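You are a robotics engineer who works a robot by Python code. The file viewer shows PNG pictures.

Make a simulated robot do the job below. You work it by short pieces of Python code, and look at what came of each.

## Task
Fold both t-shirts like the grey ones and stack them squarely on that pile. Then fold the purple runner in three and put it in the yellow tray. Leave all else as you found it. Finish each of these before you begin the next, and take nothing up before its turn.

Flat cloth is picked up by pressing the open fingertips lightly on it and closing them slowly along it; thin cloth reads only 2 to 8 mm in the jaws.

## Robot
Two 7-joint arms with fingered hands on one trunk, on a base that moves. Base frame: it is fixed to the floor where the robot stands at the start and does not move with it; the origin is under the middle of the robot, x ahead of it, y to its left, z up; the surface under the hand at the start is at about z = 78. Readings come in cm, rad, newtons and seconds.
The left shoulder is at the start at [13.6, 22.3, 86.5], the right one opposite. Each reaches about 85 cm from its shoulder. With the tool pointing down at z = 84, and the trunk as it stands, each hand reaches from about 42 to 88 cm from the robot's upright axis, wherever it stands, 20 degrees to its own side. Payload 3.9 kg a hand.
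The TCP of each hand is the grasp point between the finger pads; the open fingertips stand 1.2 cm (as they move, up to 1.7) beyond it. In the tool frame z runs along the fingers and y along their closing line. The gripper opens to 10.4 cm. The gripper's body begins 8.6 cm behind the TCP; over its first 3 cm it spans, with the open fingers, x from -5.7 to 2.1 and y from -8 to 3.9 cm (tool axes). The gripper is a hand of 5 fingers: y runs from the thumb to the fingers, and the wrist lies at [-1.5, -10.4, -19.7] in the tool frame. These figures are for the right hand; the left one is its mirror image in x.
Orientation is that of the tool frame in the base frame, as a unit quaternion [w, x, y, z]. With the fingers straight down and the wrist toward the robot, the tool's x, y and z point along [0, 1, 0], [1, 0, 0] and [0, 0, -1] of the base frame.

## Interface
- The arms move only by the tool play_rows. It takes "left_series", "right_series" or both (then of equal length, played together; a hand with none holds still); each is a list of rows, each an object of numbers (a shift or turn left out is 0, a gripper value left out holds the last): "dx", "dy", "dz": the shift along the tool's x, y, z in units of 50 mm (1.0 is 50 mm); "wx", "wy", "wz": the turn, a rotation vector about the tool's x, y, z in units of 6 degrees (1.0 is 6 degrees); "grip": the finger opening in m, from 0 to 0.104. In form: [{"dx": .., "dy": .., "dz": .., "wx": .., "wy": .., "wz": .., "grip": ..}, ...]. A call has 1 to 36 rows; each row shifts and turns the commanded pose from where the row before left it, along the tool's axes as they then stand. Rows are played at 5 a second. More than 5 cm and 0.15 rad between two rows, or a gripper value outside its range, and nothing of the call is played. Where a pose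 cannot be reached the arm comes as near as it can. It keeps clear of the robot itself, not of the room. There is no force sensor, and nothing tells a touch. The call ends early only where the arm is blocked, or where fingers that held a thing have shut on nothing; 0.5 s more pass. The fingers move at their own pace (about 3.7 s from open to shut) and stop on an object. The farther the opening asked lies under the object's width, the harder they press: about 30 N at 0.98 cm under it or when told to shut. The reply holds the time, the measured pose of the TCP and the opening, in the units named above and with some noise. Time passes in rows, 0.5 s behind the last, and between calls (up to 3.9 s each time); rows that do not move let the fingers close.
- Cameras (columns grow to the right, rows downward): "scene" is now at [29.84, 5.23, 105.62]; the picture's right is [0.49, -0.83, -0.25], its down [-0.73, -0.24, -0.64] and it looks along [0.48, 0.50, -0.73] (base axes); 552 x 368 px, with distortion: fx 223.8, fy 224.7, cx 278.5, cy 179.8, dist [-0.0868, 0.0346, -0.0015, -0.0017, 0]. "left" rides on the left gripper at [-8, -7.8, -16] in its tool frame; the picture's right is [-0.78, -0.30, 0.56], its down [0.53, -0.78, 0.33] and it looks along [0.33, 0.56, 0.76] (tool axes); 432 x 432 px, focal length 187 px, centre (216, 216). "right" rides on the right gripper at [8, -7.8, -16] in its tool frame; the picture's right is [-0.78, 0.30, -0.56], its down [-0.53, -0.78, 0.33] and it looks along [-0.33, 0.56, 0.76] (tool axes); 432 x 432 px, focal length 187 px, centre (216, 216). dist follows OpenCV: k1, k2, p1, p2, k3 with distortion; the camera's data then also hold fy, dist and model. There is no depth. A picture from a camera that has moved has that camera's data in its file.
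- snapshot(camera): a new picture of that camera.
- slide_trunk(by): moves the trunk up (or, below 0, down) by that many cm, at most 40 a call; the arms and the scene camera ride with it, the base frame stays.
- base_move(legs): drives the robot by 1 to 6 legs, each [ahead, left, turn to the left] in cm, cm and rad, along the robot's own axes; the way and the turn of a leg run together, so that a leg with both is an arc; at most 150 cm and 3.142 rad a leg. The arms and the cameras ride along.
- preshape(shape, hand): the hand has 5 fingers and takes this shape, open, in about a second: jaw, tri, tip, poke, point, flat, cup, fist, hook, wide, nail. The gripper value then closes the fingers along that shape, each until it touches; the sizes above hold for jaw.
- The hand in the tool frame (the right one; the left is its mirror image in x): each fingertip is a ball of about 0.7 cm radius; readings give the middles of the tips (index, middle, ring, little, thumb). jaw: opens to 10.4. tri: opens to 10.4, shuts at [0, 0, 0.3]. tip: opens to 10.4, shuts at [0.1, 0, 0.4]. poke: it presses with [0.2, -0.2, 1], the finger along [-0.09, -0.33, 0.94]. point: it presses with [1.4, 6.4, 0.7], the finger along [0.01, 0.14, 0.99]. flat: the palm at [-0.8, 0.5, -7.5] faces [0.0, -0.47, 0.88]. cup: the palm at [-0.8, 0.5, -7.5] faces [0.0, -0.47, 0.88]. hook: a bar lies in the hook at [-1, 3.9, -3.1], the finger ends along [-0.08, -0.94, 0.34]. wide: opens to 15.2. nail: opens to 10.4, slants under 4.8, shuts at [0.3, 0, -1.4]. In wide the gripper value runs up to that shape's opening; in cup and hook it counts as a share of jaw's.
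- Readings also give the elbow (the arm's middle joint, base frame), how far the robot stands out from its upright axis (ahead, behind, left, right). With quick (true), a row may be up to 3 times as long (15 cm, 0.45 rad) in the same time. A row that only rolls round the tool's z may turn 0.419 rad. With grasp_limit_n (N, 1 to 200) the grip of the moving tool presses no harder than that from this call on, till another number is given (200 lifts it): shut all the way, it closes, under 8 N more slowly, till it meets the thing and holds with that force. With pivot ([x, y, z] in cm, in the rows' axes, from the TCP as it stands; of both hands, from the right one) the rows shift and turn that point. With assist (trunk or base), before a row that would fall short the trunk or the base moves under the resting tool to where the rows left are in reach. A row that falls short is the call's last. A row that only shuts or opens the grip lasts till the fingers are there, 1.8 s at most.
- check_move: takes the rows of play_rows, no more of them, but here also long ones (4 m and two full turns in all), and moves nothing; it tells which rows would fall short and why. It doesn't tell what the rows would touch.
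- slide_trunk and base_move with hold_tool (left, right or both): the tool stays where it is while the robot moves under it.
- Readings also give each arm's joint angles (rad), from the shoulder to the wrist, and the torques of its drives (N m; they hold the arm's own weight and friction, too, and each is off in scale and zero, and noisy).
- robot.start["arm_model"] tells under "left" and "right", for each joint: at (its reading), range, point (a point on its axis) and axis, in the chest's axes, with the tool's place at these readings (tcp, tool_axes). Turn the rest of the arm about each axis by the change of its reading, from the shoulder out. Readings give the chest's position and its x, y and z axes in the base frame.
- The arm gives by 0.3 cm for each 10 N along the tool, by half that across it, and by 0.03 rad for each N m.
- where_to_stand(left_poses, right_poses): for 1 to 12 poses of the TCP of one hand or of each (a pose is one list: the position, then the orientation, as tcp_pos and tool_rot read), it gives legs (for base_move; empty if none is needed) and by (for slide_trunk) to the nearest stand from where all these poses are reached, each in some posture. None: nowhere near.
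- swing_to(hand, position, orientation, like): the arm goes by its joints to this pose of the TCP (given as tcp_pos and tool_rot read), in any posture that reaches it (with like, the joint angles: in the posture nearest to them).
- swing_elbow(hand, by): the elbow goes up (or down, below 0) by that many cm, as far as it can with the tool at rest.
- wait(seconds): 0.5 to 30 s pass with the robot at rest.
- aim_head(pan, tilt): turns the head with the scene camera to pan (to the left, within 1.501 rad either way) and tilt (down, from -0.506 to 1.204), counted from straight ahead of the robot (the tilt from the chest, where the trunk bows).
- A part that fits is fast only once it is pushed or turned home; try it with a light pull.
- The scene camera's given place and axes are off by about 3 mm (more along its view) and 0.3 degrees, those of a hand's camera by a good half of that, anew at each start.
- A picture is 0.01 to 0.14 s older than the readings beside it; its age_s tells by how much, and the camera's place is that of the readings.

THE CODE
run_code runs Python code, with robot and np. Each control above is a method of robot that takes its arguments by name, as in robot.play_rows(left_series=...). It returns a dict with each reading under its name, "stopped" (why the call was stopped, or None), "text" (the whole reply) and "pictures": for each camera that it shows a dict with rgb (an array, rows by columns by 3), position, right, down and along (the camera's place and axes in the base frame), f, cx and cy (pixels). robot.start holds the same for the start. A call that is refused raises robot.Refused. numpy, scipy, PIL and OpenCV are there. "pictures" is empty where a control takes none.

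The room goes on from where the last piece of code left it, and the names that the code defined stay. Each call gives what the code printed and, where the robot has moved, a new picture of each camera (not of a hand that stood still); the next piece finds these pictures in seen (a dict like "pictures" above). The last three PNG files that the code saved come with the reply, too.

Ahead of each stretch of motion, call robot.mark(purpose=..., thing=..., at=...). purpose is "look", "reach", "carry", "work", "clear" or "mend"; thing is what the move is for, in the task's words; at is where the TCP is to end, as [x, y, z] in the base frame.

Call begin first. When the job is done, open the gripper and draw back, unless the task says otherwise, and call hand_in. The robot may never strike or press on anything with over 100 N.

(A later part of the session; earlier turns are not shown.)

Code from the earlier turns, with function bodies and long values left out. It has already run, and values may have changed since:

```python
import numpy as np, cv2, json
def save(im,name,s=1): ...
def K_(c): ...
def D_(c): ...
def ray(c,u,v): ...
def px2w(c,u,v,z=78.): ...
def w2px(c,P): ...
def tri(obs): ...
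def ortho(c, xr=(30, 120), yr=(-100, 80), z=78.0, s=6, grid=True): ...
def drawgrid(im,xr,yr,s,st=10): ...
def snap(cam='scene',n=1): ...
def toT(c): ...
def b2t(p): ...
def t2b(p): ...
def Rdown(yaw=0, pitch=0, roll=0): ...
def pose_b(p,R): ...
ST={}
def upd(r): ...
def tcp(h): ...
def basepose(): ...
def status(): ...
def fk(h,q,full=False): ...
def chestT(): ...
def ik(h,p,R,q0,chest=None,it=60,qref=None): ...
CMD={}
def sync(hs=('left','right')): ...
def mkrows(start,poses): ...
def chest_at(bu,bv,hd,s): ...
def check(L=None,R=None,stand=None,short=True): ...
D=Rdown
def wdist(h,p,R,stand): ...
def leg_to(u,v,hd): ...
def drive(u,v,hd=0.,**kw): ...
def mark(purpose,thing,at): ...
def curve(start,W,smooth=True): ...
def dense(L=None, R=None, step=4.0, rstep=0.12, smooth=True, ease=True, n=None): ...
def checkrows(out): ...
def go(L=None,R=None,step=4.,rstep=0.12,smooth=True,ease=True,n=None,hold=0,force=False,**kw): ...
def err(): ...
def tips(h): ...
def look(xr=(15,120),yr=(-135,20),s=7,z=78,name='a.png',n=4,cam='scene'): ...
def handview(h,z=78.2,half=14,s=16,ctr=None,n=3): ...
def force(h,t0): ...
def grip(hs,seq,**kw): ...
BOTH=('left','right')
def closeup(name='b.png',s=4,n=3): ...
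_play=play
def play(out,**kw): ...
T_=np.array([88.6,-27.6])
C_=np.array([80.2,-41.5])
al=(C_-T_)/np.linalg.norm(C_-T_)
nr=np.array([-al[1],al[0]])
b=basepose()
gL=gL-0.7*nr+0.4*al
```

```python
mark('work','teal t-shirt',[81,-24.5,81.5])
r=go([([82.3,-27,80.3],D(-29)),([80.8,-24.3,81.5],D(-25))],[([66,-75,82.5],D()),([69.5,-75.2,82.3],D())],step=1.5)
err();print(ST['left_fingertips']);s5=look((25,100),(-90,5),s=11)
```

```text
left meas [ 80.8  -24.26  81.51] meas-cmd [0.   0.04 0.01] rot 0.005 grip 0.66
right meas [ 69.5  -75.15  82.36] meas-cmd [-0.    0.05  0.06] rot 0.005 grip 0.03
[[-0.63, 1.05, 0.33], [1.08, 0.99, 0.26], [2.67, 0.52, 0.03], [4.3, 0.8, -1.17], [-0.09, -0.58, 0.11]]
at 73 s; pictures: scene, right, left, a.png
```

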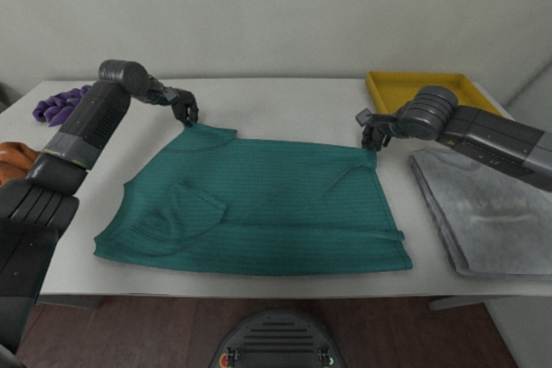

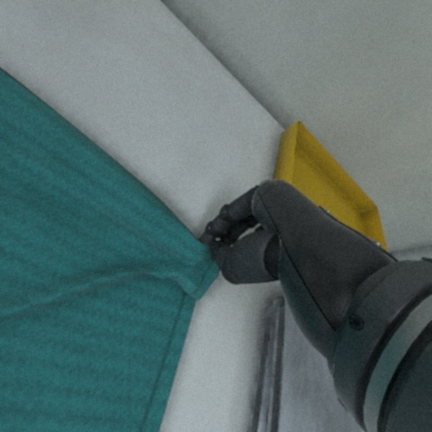

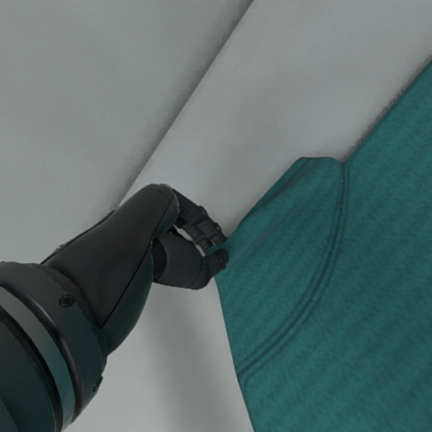

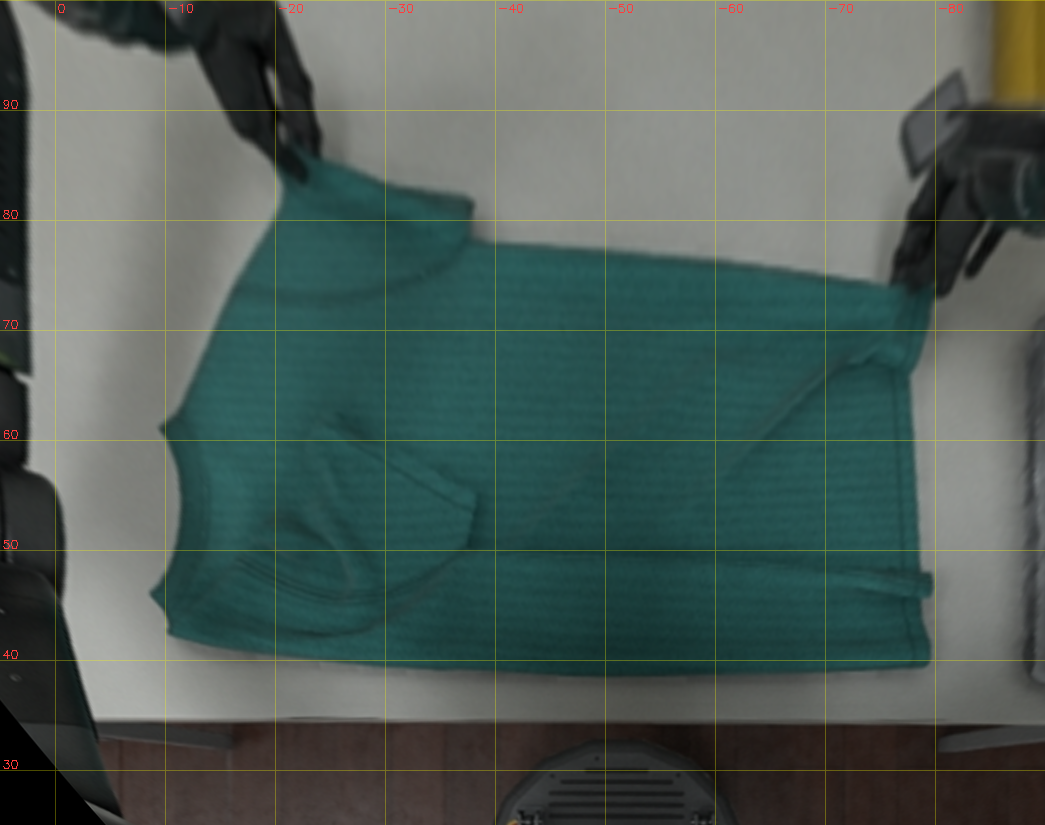

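```python
mark('work','teal t-shirt',[53.4,-25,81])
r=go([([77.5,-24.5,85.7],D(-18)),([72,-24.6,88.5],D(-6))],[([68.5,-75.2,82.8],D()),([67,-75.2,83],D())],step=2.2)
b=basepose();r=drive(b[0]-10,b[1],b[2],hold_tool='right');err()
r=go([([58,-24.8,86],D(10)),([55,-25,82.5],D(20))],[([64.5,-75.2,82.4],D()),([62.3,-75.2,81.3],D())],step=2.0)
err();s5=look((25,100),(-90,5),s=11)
```

```text
left meas [ 62.21 -24.69  88.45] meas-cmd [0. 0. 0.] rot 0.0 grip 0.66
right meas [ 67.17 -75.23  82.96] meas-cmd [0. 0. 0.] rot 0.0 grip 0.03
left meas [ 54.93 -25.    82.5 ] meas-cmd [-0.07 -0.   -0.  ] rot 0.003 grip 0.56
right meas [ 62.24 -75.22  81.34] meas-cmd [-0.06 -0.02  0.04] rot 0.007 grip 0.03
at 80 s; pictures: scene, right, left, a.png
```

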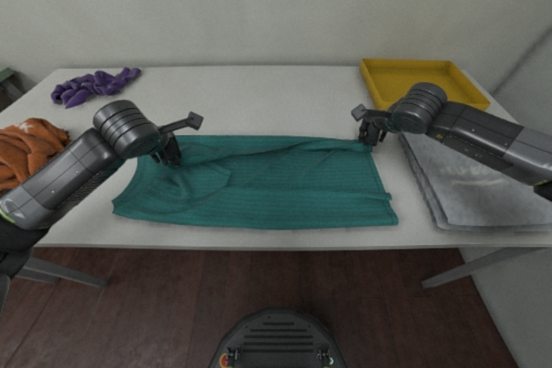

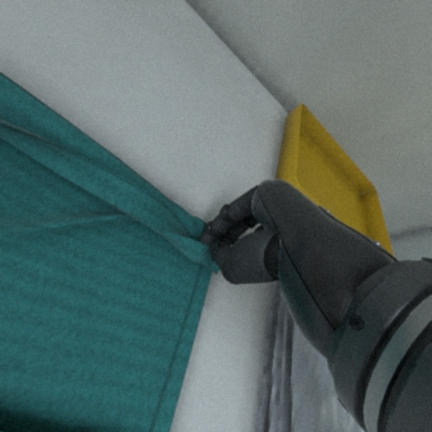

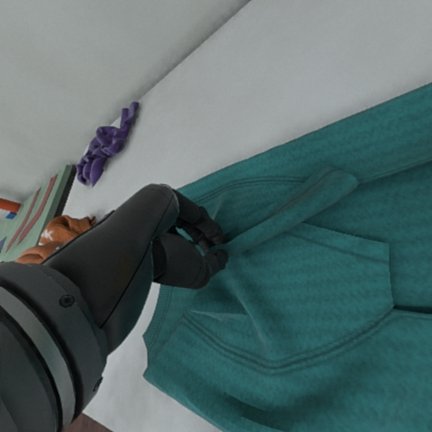

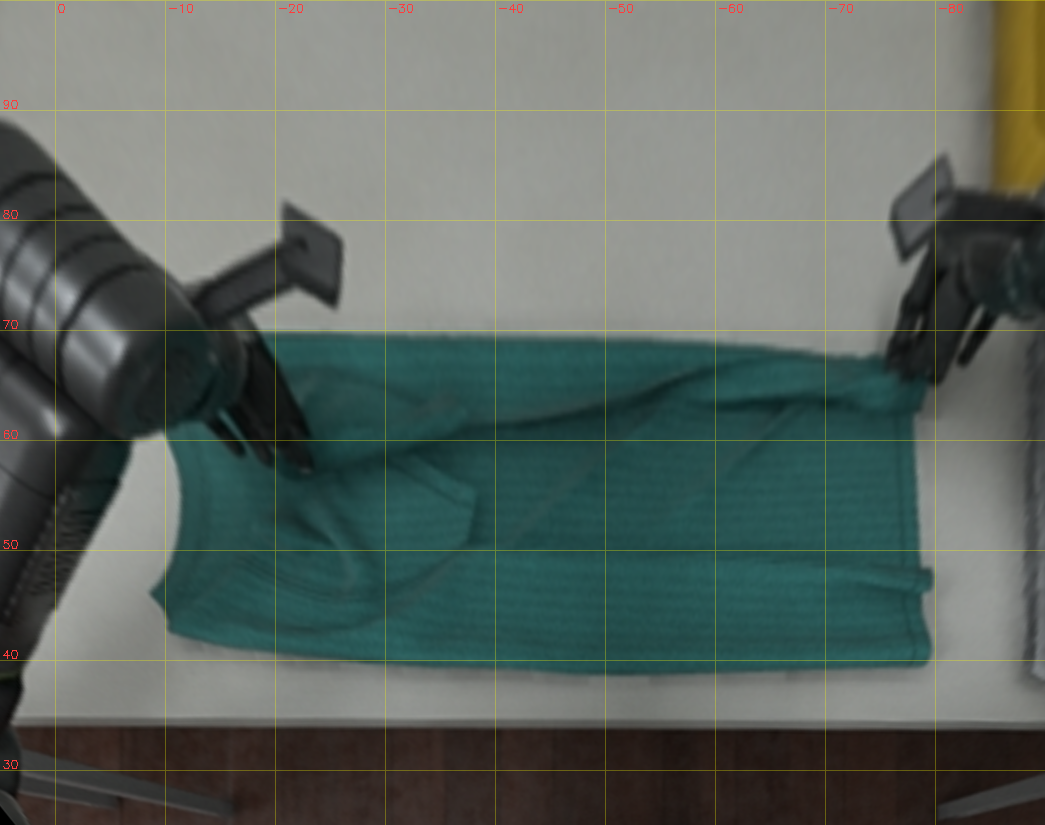

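```python
r=go([([51.3,-24.5,81.6],D(25))],[([60.3,-75.6,81.0],D())],step=1.2)
err();s5=look((25,100),(-90,5),s=11,z=78.6)
```

```text
left meas [ 51.27 -24.51  81.65] meas-cmd [-0.03 -0.01  0.05] rot 0.001 grip 0.32
right meas [ 60.25 -75.61  81.02] meas-cmd [-0.05 -0.01  0.02] rot 0.006 grip 0.03
at 82 s; pictures: scene, right, left, a.png
```

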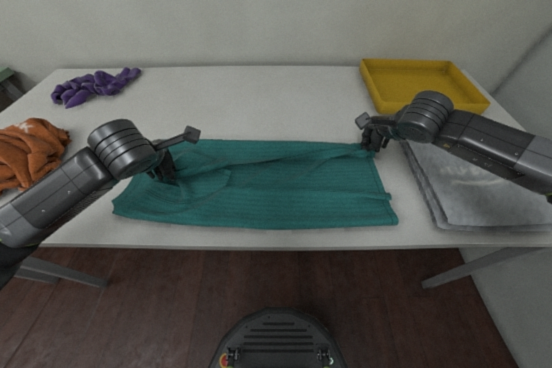

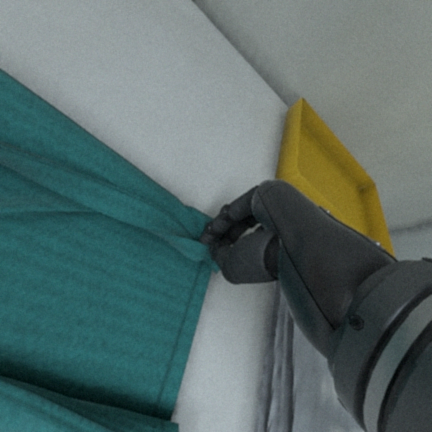

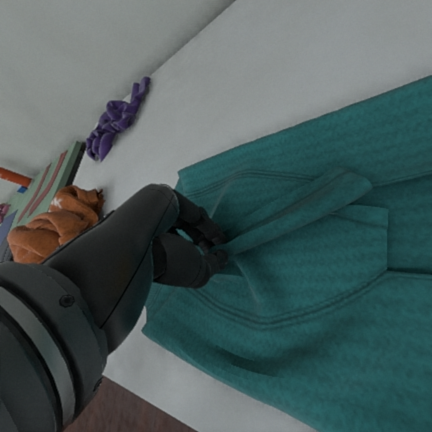

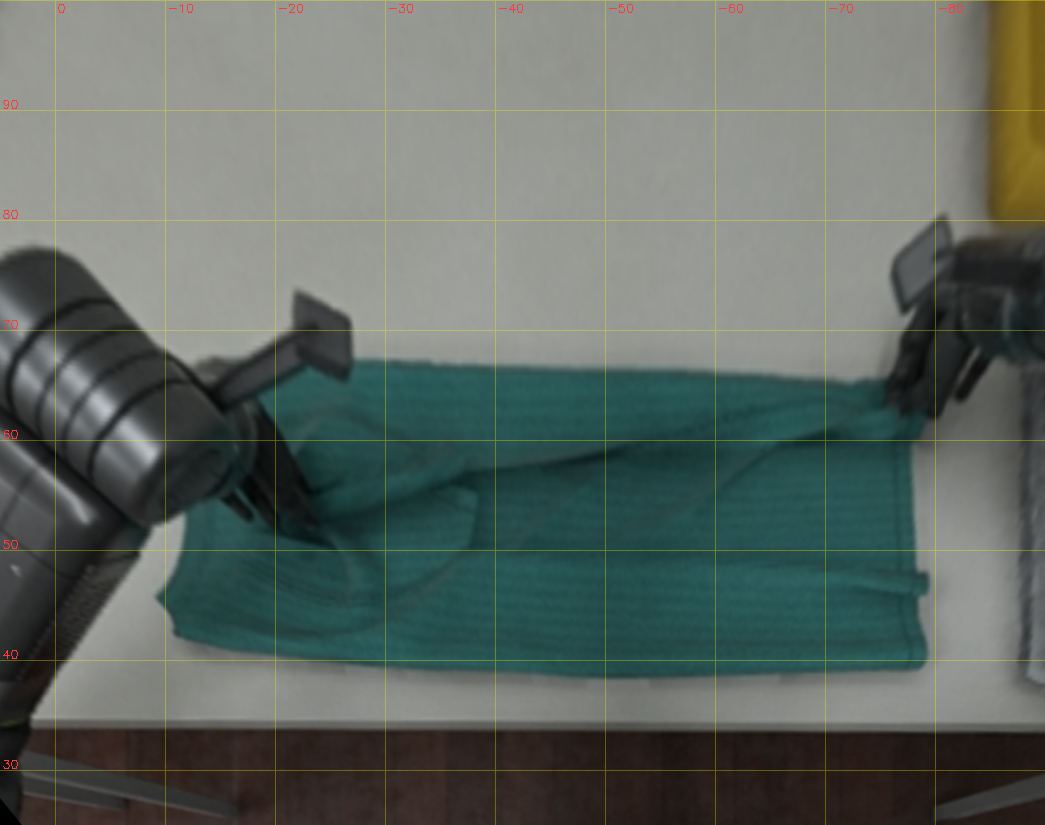

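```python
mark('clear','teal t-shirt',[45,-27,88])
yl=D(25)[:,1]
r=go([(CMD['left'][0]-1.2*yl+[0,0,.2],D(25),3.6)],[(CMD['right'][0]+[-1.5,0,.1],D(),3.6)],n=6,ease=False)
r=go([(CMD['left'][0]-4.5*yl+[0,0,.3],D(25),4.2),([47,-25,90],D(10),4.2)],[(CMD['right'][0]+[-5,0,.1],D(),4.2),([51,-78,89],D(),4.2)],step=2.2)
err();s5=look((25,100),(-90,5),s=11,z=78.6)
```

```text
left meas [ 46.97 -24.98  90.03] meas-cmd [-0.03  0.02  0.03] rot 0.004 grip 4.17
right meas [ 50.9  -78.01  89.02] meas-cmd [-0.1  -0.01  0.02] rot 0.007 grip 4.23
at 86 s; pictures: scene, right, left, a.png
```

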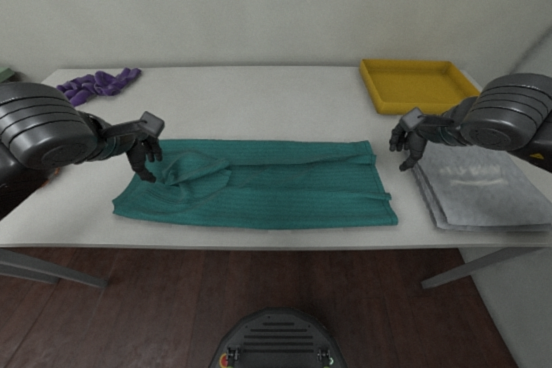

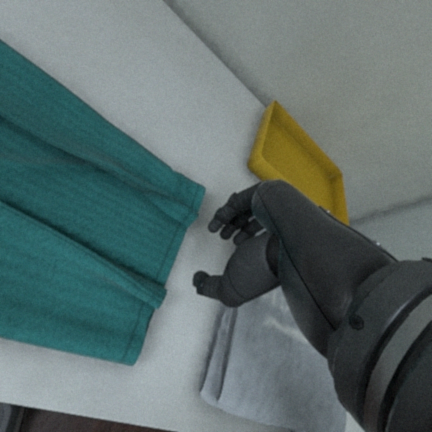

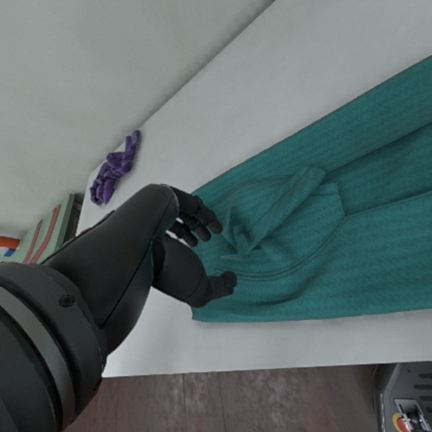

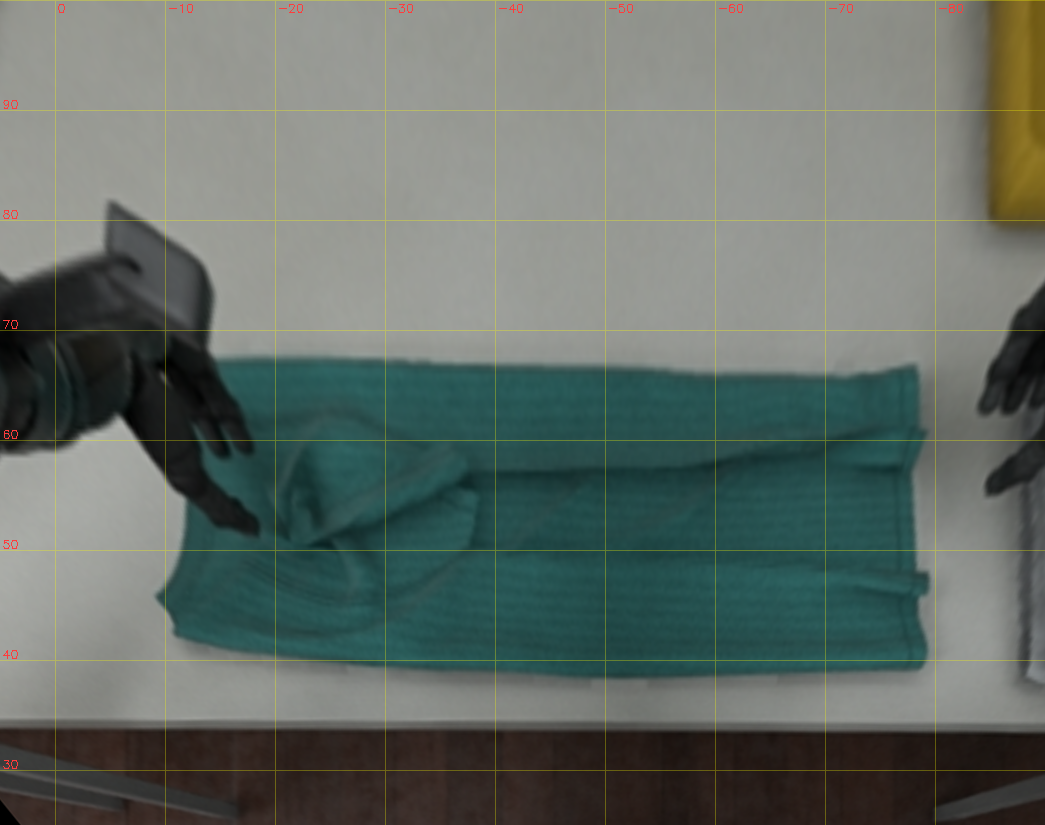

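```python
def enh(im,g=0.7):
    im=im.astype(float);lo,hi=np.percentile(im,0.5),np.percentile(im,99.5)
    return (255*np.clip((im-lo)/(hi-lo),0,1)**g).astype(np.uint8)
l=toT(snap('left',8));s5=toT(snap('scene',8));rr=toT(snap('right',8))
save(enh(l['rgb'][130:330,180:400]),'a.png',5)
save(enh(s5['rgb'][125:240,100:410]),'b.png',4)
save(np.hstack([enh(ortho(c,(36,70),(-42,-6),z=79.5,s=16)) for c in (l,s5)]),'c.png')
```

```text
at 86 s; pictures: a.png, b.png, c.png
```

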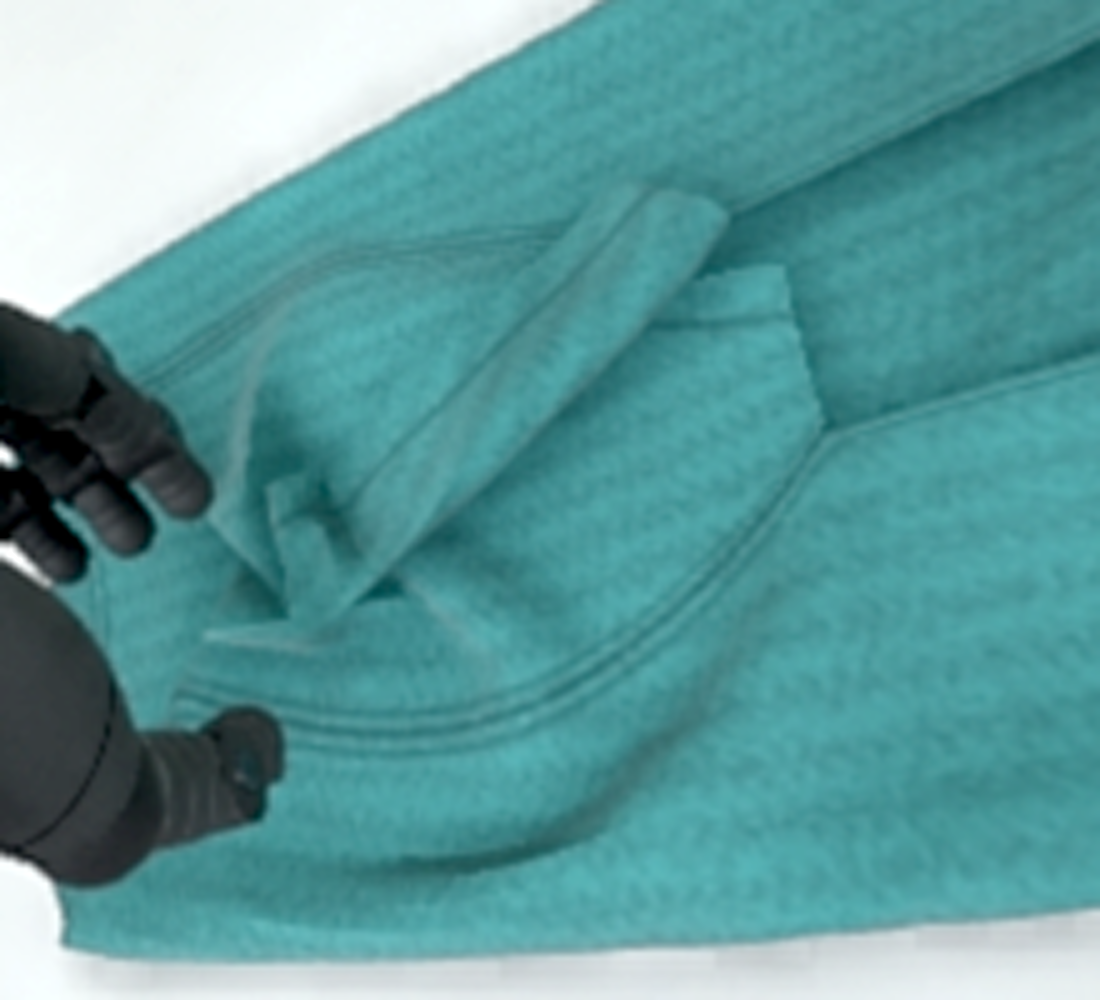

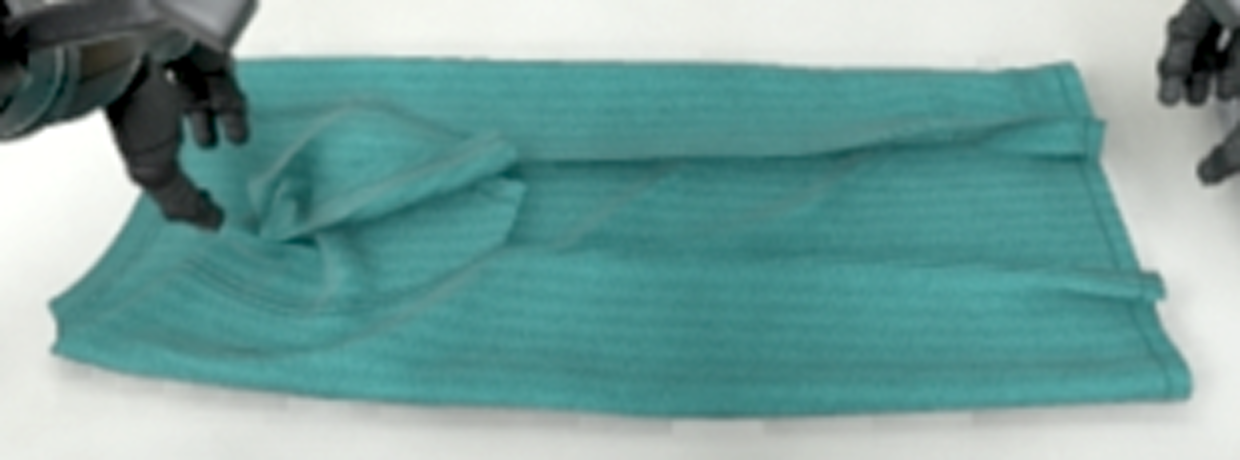

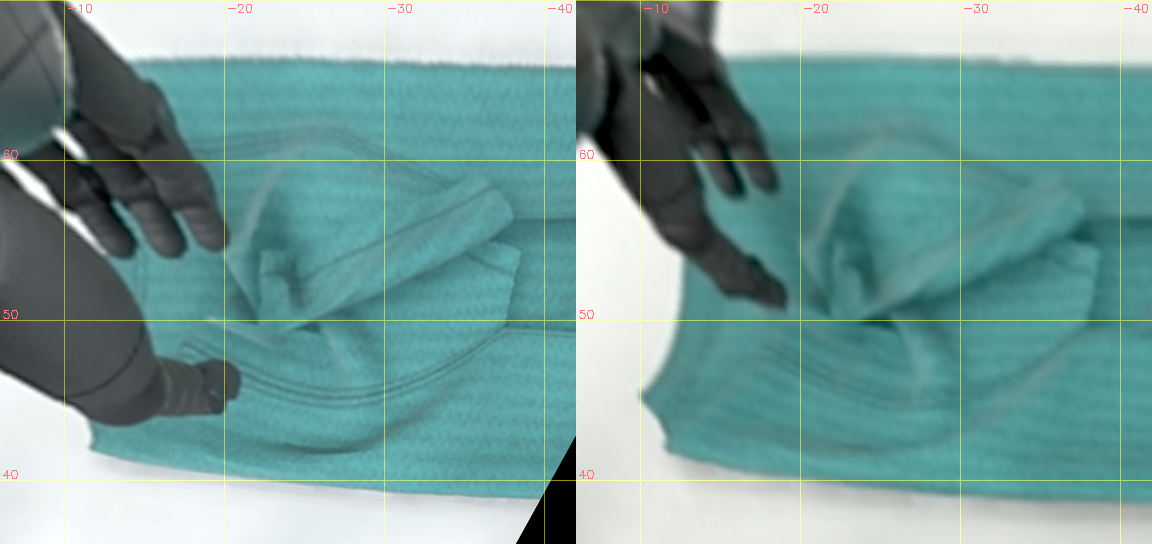

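```python
status()
def Rv(yaw,pitch=0,roll=0):
    # yaw first, then pitch/roll in the yawed frame
    return Rdown(yaw,pitch,roll)
for stand in [(3,-68,0,18),(3,-68,0,25),(5,-72,0,25)]:
    L=[([55,-55,90],D(-45)),([62.6,-74.5,84],D(-90)),([62.6,-74.5,79.4],D(-90)),([62.6,-71,90],D(-90)),([62.6,-63,100],D(-90,15))]
    R=[([46,-85,90],D(45)),([42.3,-74.9,84],D(90)),([42.3,-74.9,79.4],D(90)),([42.3,-71,90],D(90)),([42.3,-63,100],D(90))]
    L2=[([62.6,-58,95],D(-90,30)),([63.5,-49,81.5],D(-90,45))];R2=[([43,-58,95],D(90,-5)),([44,-49,81.5],D(90,-15))]
    print(stand,check(L+L2,R+R2,stand))
```

```text
t 85.9 stopped None base [ 2.8260e+00 -5.1206e+01 -4.0000e-03] chest [  4.4 -51.1 106.1] bow 9.3 trunk [-17.8, 21.3] out [55.0, 42.0, 57.0, 59.0] head [-0.002, 0.78]
left [ 46.97 -24.98  90.03] z [ 0.  0. -1.] y [0.99 0.17 0.  ] grip 4.17 elbow [24. -2. 96.] q [ 1.08  1.01 -0.63  2.33  0.92 -1.83  1.09]
right [ 50.9  -78.01  89.02] z [ 0.  0. -1.] y [ 1.   -0.01  0.  ] grip 4.23 elbow [  22. -103.  104.] q [ 1.62  1.2  -1.32  2.18 -2.06  1.35 -2.14]
(3, -68, 0, 18) right hand would fall short: row 2, 3, 4, 5, 6, 7 (row 2: joint 7 at its end (1 is at the shoulder); short by 8.0 cm and 0.506 rad; another posture of the arm reaches the last pose; with assist the robot looks for a place from whi
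(3, -68, 0, 25) left hand would fall short: row 7 (row 7: the arm is stretched; short by 4.8 cm and 0.087 rad; the last pose is in reach with the trunk moved by -10.0 cm; with assist the robot looks for a place from which the rows are in reach) | right hand would fall short: row 2, 3, 4, 5, 6, 7 (row 2: joint 7 at its end (1 is at the shoulder); short by 8.9 cm and 0.559 rad; another posture of the arm reaches the last pose; with assist the robot looks for a place from whi
(5, -72, 0, 25) left hand would fall short: row 7 (row 7: the arm is stretched; short by 3.6 cm and 0.052 rad; the last pose is in reach with the trunk moved by -10.0 cm; with assist the robot looks for a place from which the rows are in reach) | right hand would fall short: row 2, 3, 4, 5, 6, 7 (row 2: joint 7 at its end (1 is at the shoulder); short by 4.9 cm and 0.314 rad; another posture of the arm reaches the last pose; with assist the robot looks for a place from whi
at 86 s; pictures: scene
```

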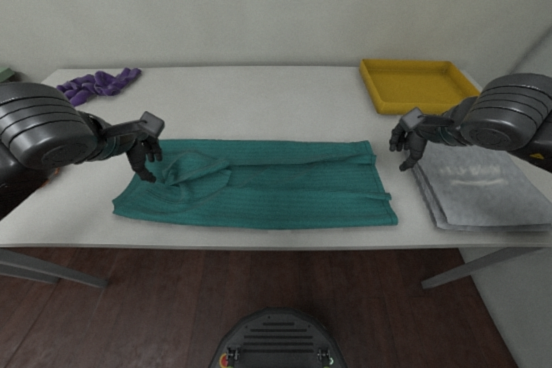

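```python
hL=np.array([62.6,-74.5]);hR=np.array([42.3,-74.9])
mark('reach','teal t-shirt',[*hR,79.35])
upd(robot.slide_trunk(by=5));sync()
r=drive(4,-70,0);status()
q,e,el=ik('right',[*hR,95],D(90),[1.3,1.0,-0.9,2.0,1.0,-1.5,-0.4]);print(np.round(q,2),e,el)
```

```text
t 89.2 stopped None base [ 3.8080e+00 -6.9832e+01  7.0000e-03] chest [  3.8 -70.3 111.3] bow 5.5 trunk [-22.9, 16.3] out [55.0, 40.0, 55.0, 59.0] head [-0.002, 0.78]
left [ 48.08 -44.03  95.01] z [-0.  0. -1.] y [ 0.98  0.18 -0.  ] grip 4.17 elbow [ 24. -23.  98.] q [ 0.93  0.9  -0.52  2.27  0.82 -1.88  0.98]
right [ 52.34 -97.01  93.98] z [-0.  0. -1.] y [ 1.  0. -0.] grip 4.23 elbow [  23. -121.  106.] q [ 1.3   1.12 -1.03  2.11 -2.12  1.43 -2.23]
[ 1.21  0.59 -0.88  2.01  1.58 -1.48 -0.28] 0.008075514074144254 [  33.46405893 -109.59925166   99.75868938]
at 89 s; pictures: scene, right, left
```

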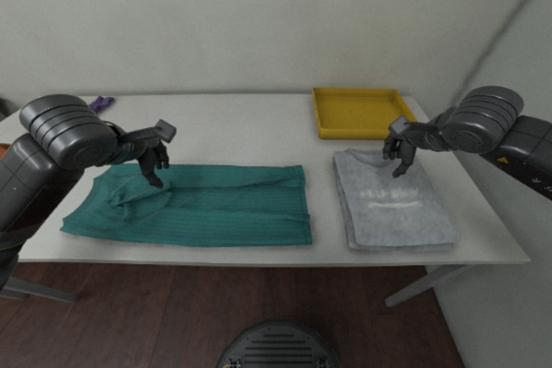

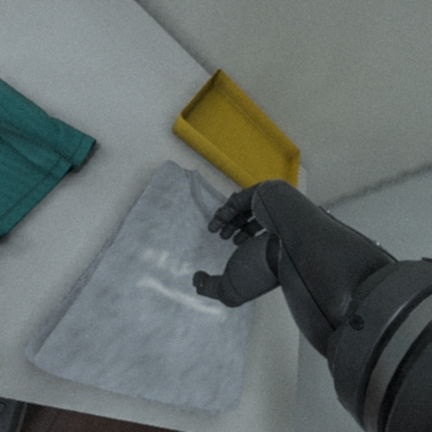

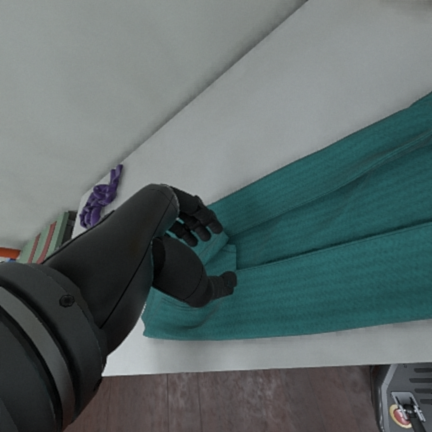

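```python
sP=toT(snap('scene',8));rP=toT(snap('right',8))
save(np.hstack([enh(ortho(c,(32,78),(-122,-82),z=81.4,s=12)) for c in (sP,rP)]),'a.png')
q0=np.array(ST['right_joint angles']);c,C=chestT()
for f in np.linspace(0,1,9):
    P,R=fk('right',q0+(q-q0)*f);P=c+C@P;R=C@R;print(np.round(P),np.round(P+R@[8,-7.8,-16]))
```

```text
[ 52. -97.  94.] [ 44. -89. 110.]
[ 48. -82.  98.] [ 44. -87. 117.]
[ 45. -74. 109.] [ 47. -89. 121.]
[ 47. -73. 121.] [ 51. -92. 120.]
[ 54. -76. 125.] [ 54. -92. 114.]
[ 61. -79. 121.] [ 52. -90. 108.]
[ 63. -78. 110.] [ 46. -86. 104.]
[ 55. -75.  99.] [ 39. -83. 106.]
[ 42. -75.  95.] [ 34. -83. 111.]
at 89 s; pictures: a.png
```

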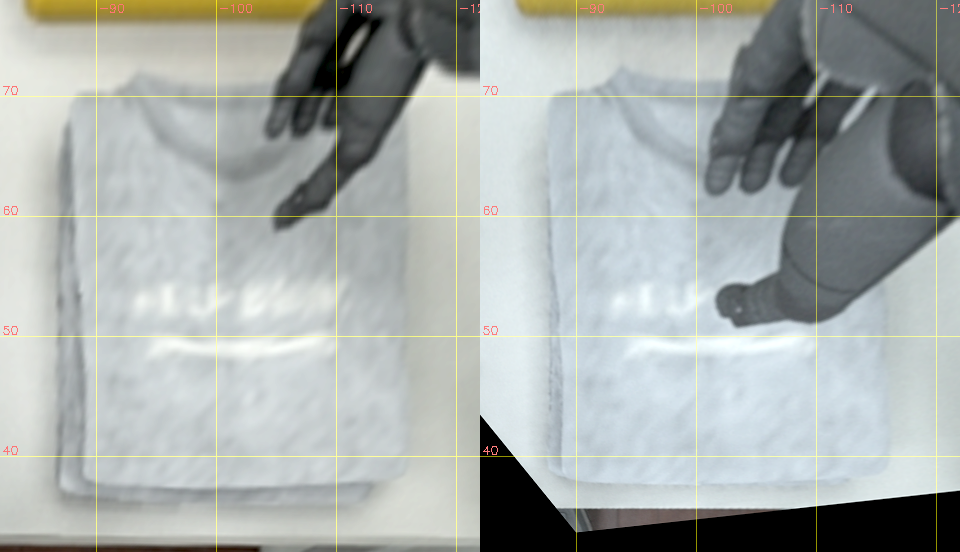

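```python
pb=pose_b([*hR,95],D(90))
try:
    r=upd(robot.swing_to(hand='right',position=pb[:3],orientation=pb[3:],like=[float(x) for x in q]));sync();status()
except robot.Refused as e: print('refused',e)
```

```text
t 94.4 stopped None base [ 3.8170e+00 -6.9836e+01  7.0000e-03] chest [  3.8 -70.1 111.2] bow 5.6 trunk [-22.9, 16.3] out [50.0, 40.0, 55.0, 47.0] head [-0.002, 0.78]
left [ 48.09 -43.88  95.  ] z [-0.  0. -1.] y [ 0.98  0.18 -0.  ] grip 4.17 elbow [ 24. -23.  98.] q [ 0.93  0.9  -0.52  2.27  0.83 -1.89  0.98]
right [ 42.26 -74.87  95.04] z [-0. -0. -1.] y [-0.  1. -0.] grip 4.23 elbow [  33. -110.  100.] q [ 1.21  0.6  -0.87  2.02  1.58 -1.49 -0.28]
at 94 s; pictures: scene, right
```

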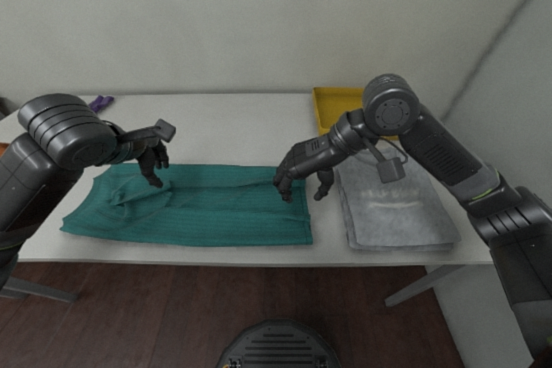

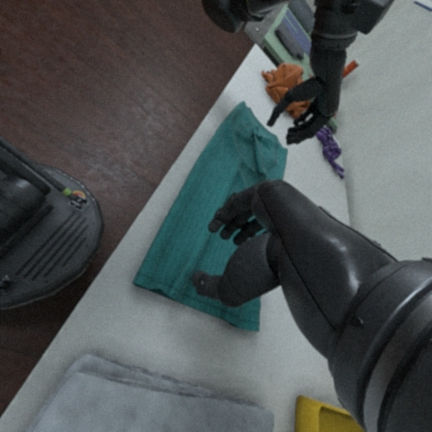

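```python
L=[([57,-60,90],D(-45)),([*hL,84],D(-90)),([*hL,79.4],D(-90)),([62.6,-71,90],D(-90)),([62.6,-63,99],D(-90,15)),([62.6,-58,95],D(-90,30)),([63.5,-52,81.5],D(-90,40))]
R=[([*hR,90],D(90)),([*hR,84],D(90)),([*hR,79.4],D(90)),([42.3,-71,90],D(90)),([42.3,-63,99],D(90)),([43,-58,95],D(90,-5)),([44,-52,81.5],D(90,-15))]
t=check(L,R);print(t)
if 'fall short' not in t:
    r=go([([57,-60,90],D(-45),4.6),([*hL,82],D(-90),4.6)],[([*hR,89],D(90),4.6),([*hR,82],D(90),4.6)],step=4,rstep=0.14)
    status();save(np.hstack([handview('left',z=78.6),handview('right',z=78.6)]),'a.png')
```

```text
every row is in reach
t 98.5 stopped None base [ 3.8170e+00 -6.9836e+01  7.0000e-03] chest [  3.9 -70.3 111.4] bow 5.6 trunk [-22.9, 16.3] out [65.0, 40.0, 30.0, 48.0] head [-0.002, 0.78]
left [ 62.6  -74.56  81.92] z [ 0.  0. -1.] y [ 0. -1. -0.] grip 4.55 elbow [ 38. -48.  99.] q [ 1.25  0.03 -0.9   0.83  1.35 -1.34 -1.  ]
right [ 42.35 -74.98  81.95] z [-0.    0.01 -1.  ] y [-0.    1.    0.01] grip 4.58 elbow [  29. -111.   94.] q [ 0.94  0.64 -0.98  1.99  1.37 -1.28 -0.47]
at 99 s; pictures: scene, right, left, a.png
```

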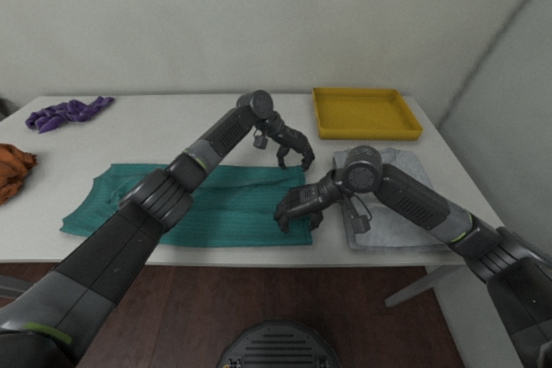

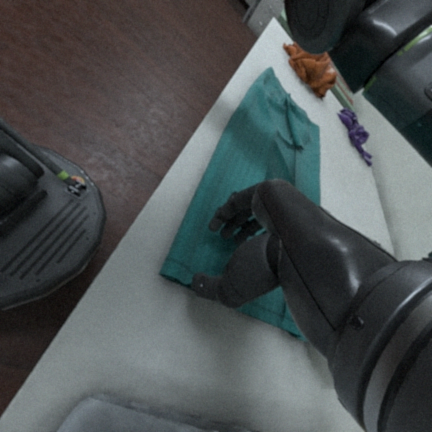

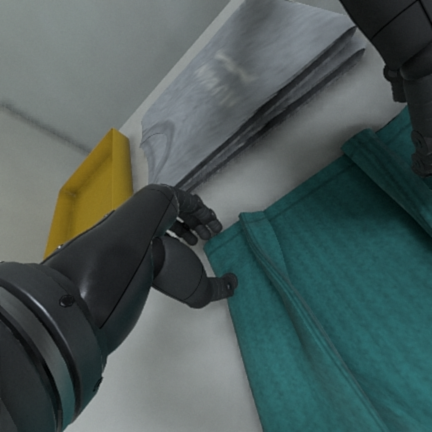

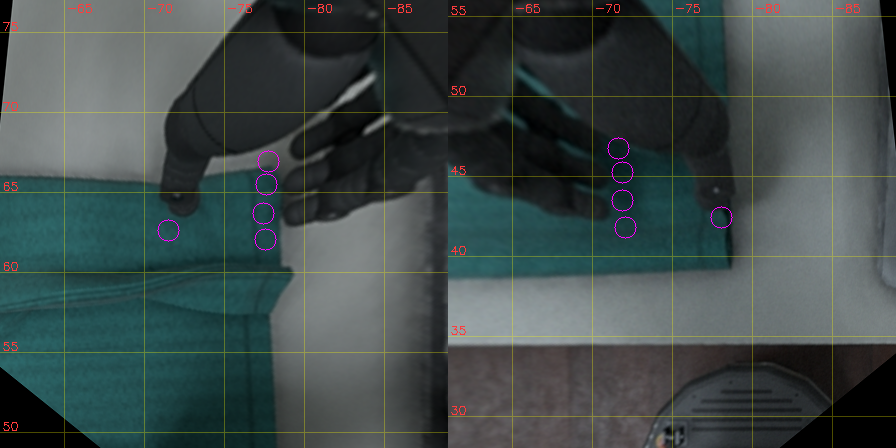

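```python
hL=np.array([62.7,-73.9]);hR=np.array([42.2,-73.9])
tq0={h:np.array(ST[h+'_joint torques']) for h in BOTH}
r=go([([*hL,79.35],D(-90))],[([*hR,79.35],D(90))],step=1.2);err();print([force(h,tq0[h]) for h in BOTH])
r=grip(BOTH,[4.1,3.6,3.1,2.6,2.1,1.6,0,0],grasp_limit_n=15);err();print(ST['left_fingertips'],ST['right_fingertips']);closeup()
```

```text
left meas [ 62.69 -73.97  79.59] meas-cmd [-0.01 -0.07  0.24] rot 0.008 grip 4.58
right meas [ 42.26 -73.95  79.54] meas-cmd [ 0.06 -0.05  0.19] rot 0.006 grip 4.65
[array([-1.7,  0.9,  8.2]), array([ 0. , -3.4,  5.6])]
left meas [ 62.7  -73.88  79.5 ] meas-cmd [0.   0.02 0.15] rot 0.006 grip 1.54
right meas [ 42.23 -73.88  79.49] meas-cmd [0.03 0.02 0.14] rot 0.009 grip 1.26
[[-0.58, 1.39, 0.23], [1.1, 1.32, 0.25], [2.75, 1.09, 0.03], [4.29, 1.33, -1.23], [-0.1, -0.47, -0.04]] [[0.56, 1.28, 0.28], [-1.04, 1.22, 0.27], [-2.8, 0.92, 0.07], [-4.14, 1.11, -1.24], [0.12, -0.67, 0.0]]
at 104 s; pictures: scene, right, left, b.png
```

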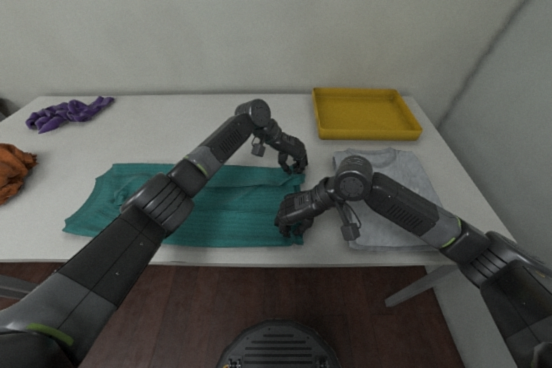

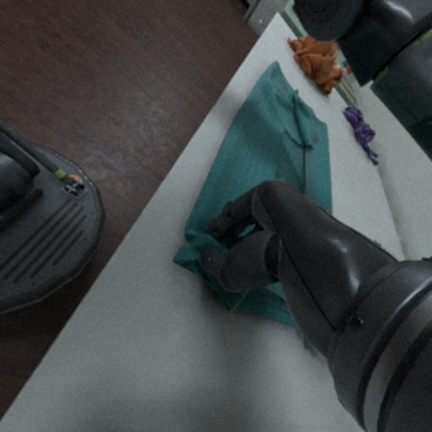

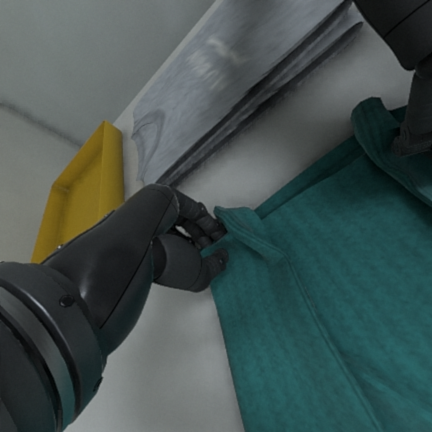

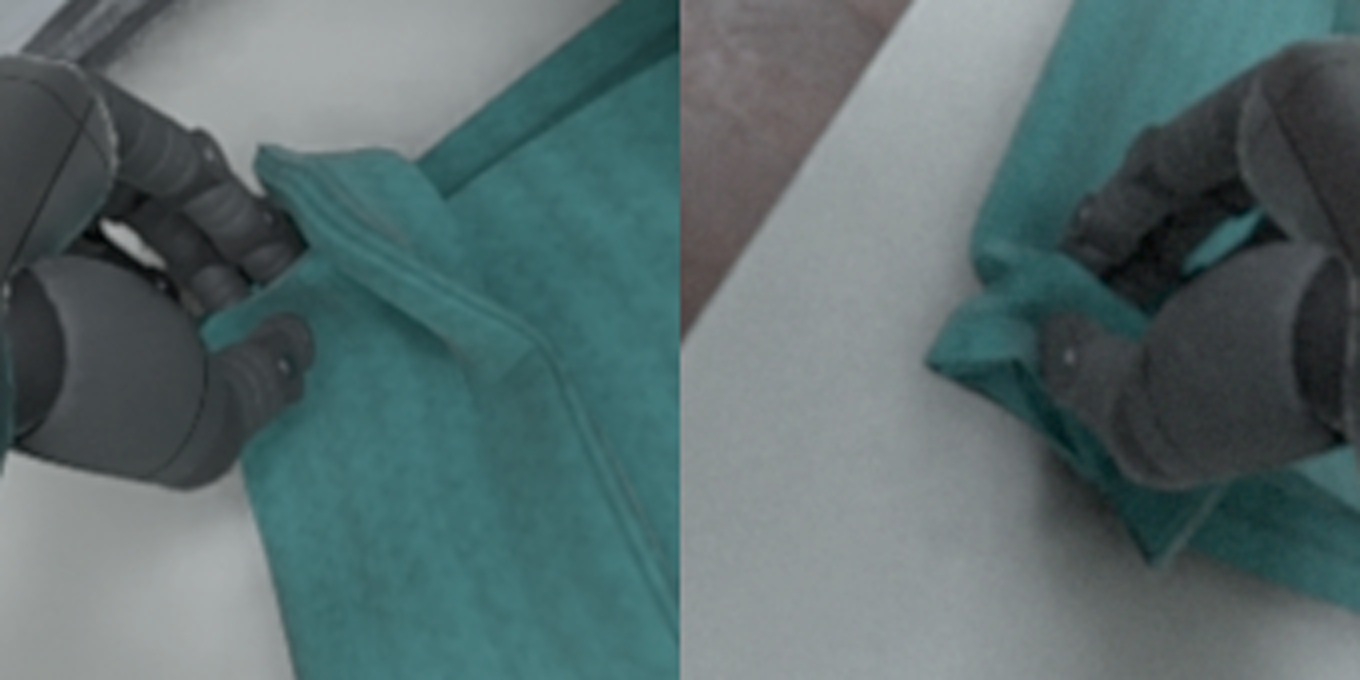

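```python
mark('work','teal t-shirt',[53,-18,81.5])
r=go([([62.7,-72.8,83],D(-90)),([62.7,-68,90.5],D(-90,4)),([62.7,-60.5,96],D(-90,8))],[([42.2,-72.8,83],D(90)),([42.2,-68,90.5],D(90)),([42.2,-60.5,96],D(90))],step=2.5)
err();closeup();c=snap('scene',4);save(enh(c['rgb'][60:280,40:380]),'a.png',3)
```

```text
left meas [ 62.72 -60.54  96.01] meas-cmd [ 0.02 -0.04  0.01] rot 0.003 grip 1.01
right meas [ 42.26 -60.5   96.04] meas-cmd [ 0.06 -0.    0.04] rot 0.005 grip 0.98
at 108 s; pictures: scene, right, left, b.png, a.png
```

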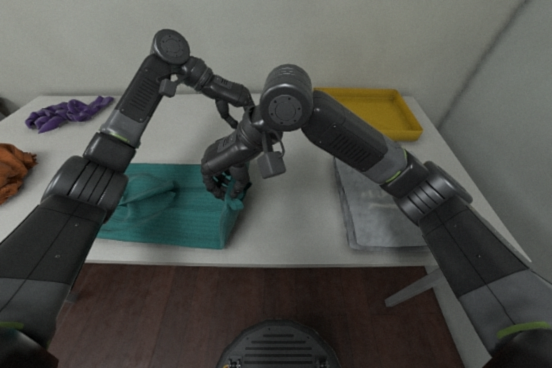

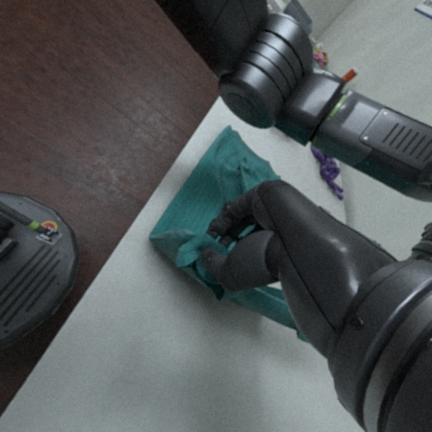

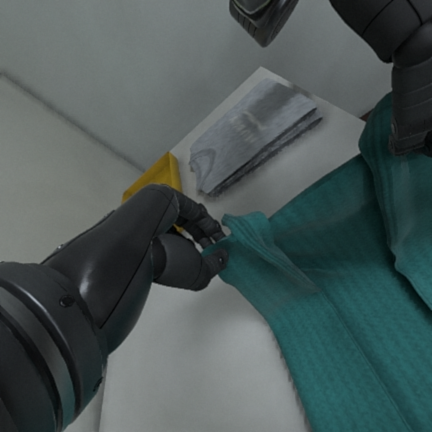

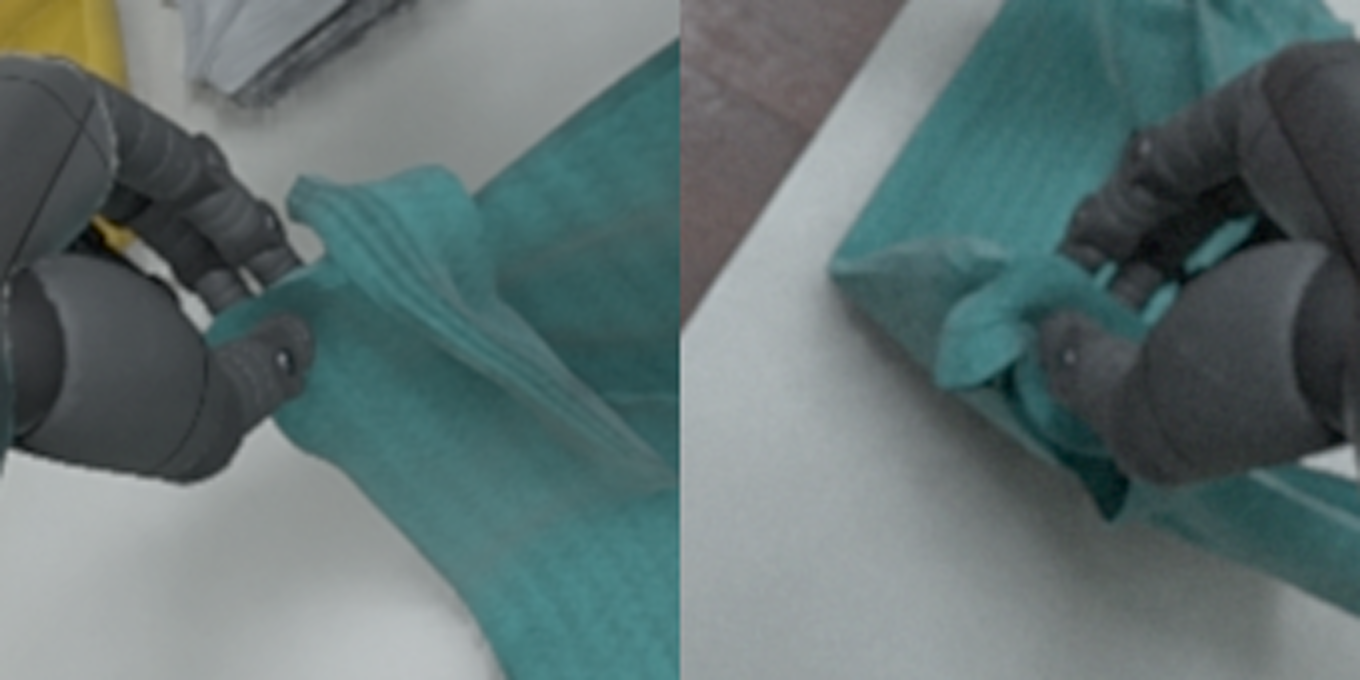

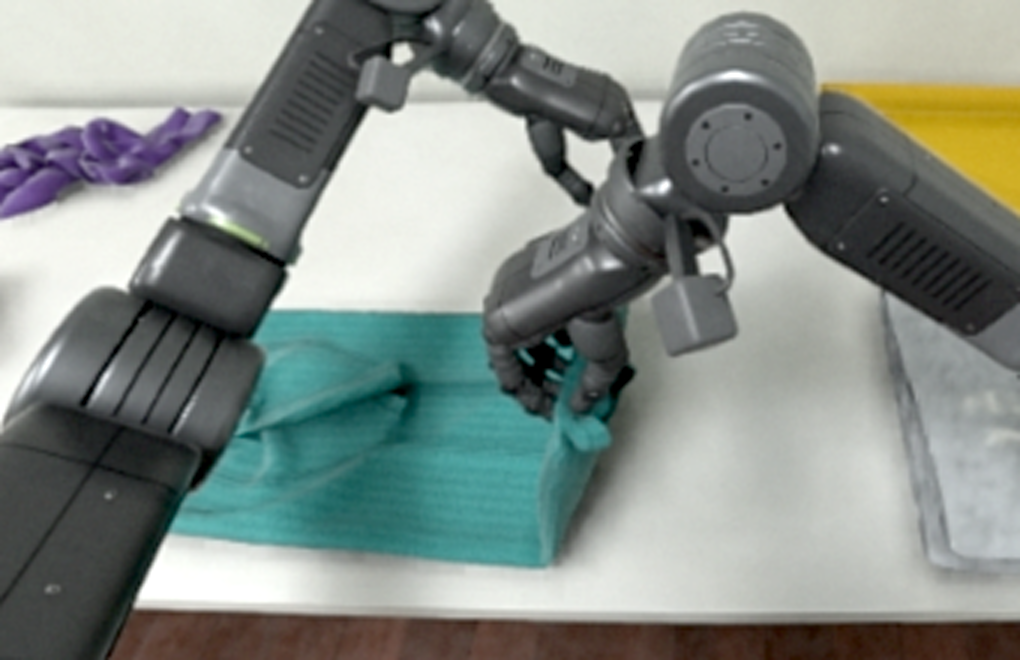

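```python
b=basepose();r=drive(b[0]+0.5,b[1]+31,b[2]);err()
r=go([([63.3,-24,90],D(-90,18)),([63.6,-20.5,84],D(-90,25))],[([43.2,-24,90],D(90,-6)),([43.6,-20.5,84],D(90,-12))],step=2.2)
err();s5=look((25,85),(-65,5),s=13,z=79)
```

```text
left meas [ 63.37 -30.35  95.92] meas-cmd [0. 0. 0.] rot 0.0 grip 1.01
right meas [ 42.97 -30.19  96.02] meas-cmd [0. 0. 0.] rot 0.0 grip 0.98
left meas [ 63.61 -20.5   84.01] meas-cmd [0.01 0.   0.01] rot 0.004 grip 1.01
right meas [ 43.62 -20.44  84.04] meas-cmd [0.02 0.06 0.04] rot 0.008 grip 0.94
at 114 s; pictures: scene, right, left, a.png
```

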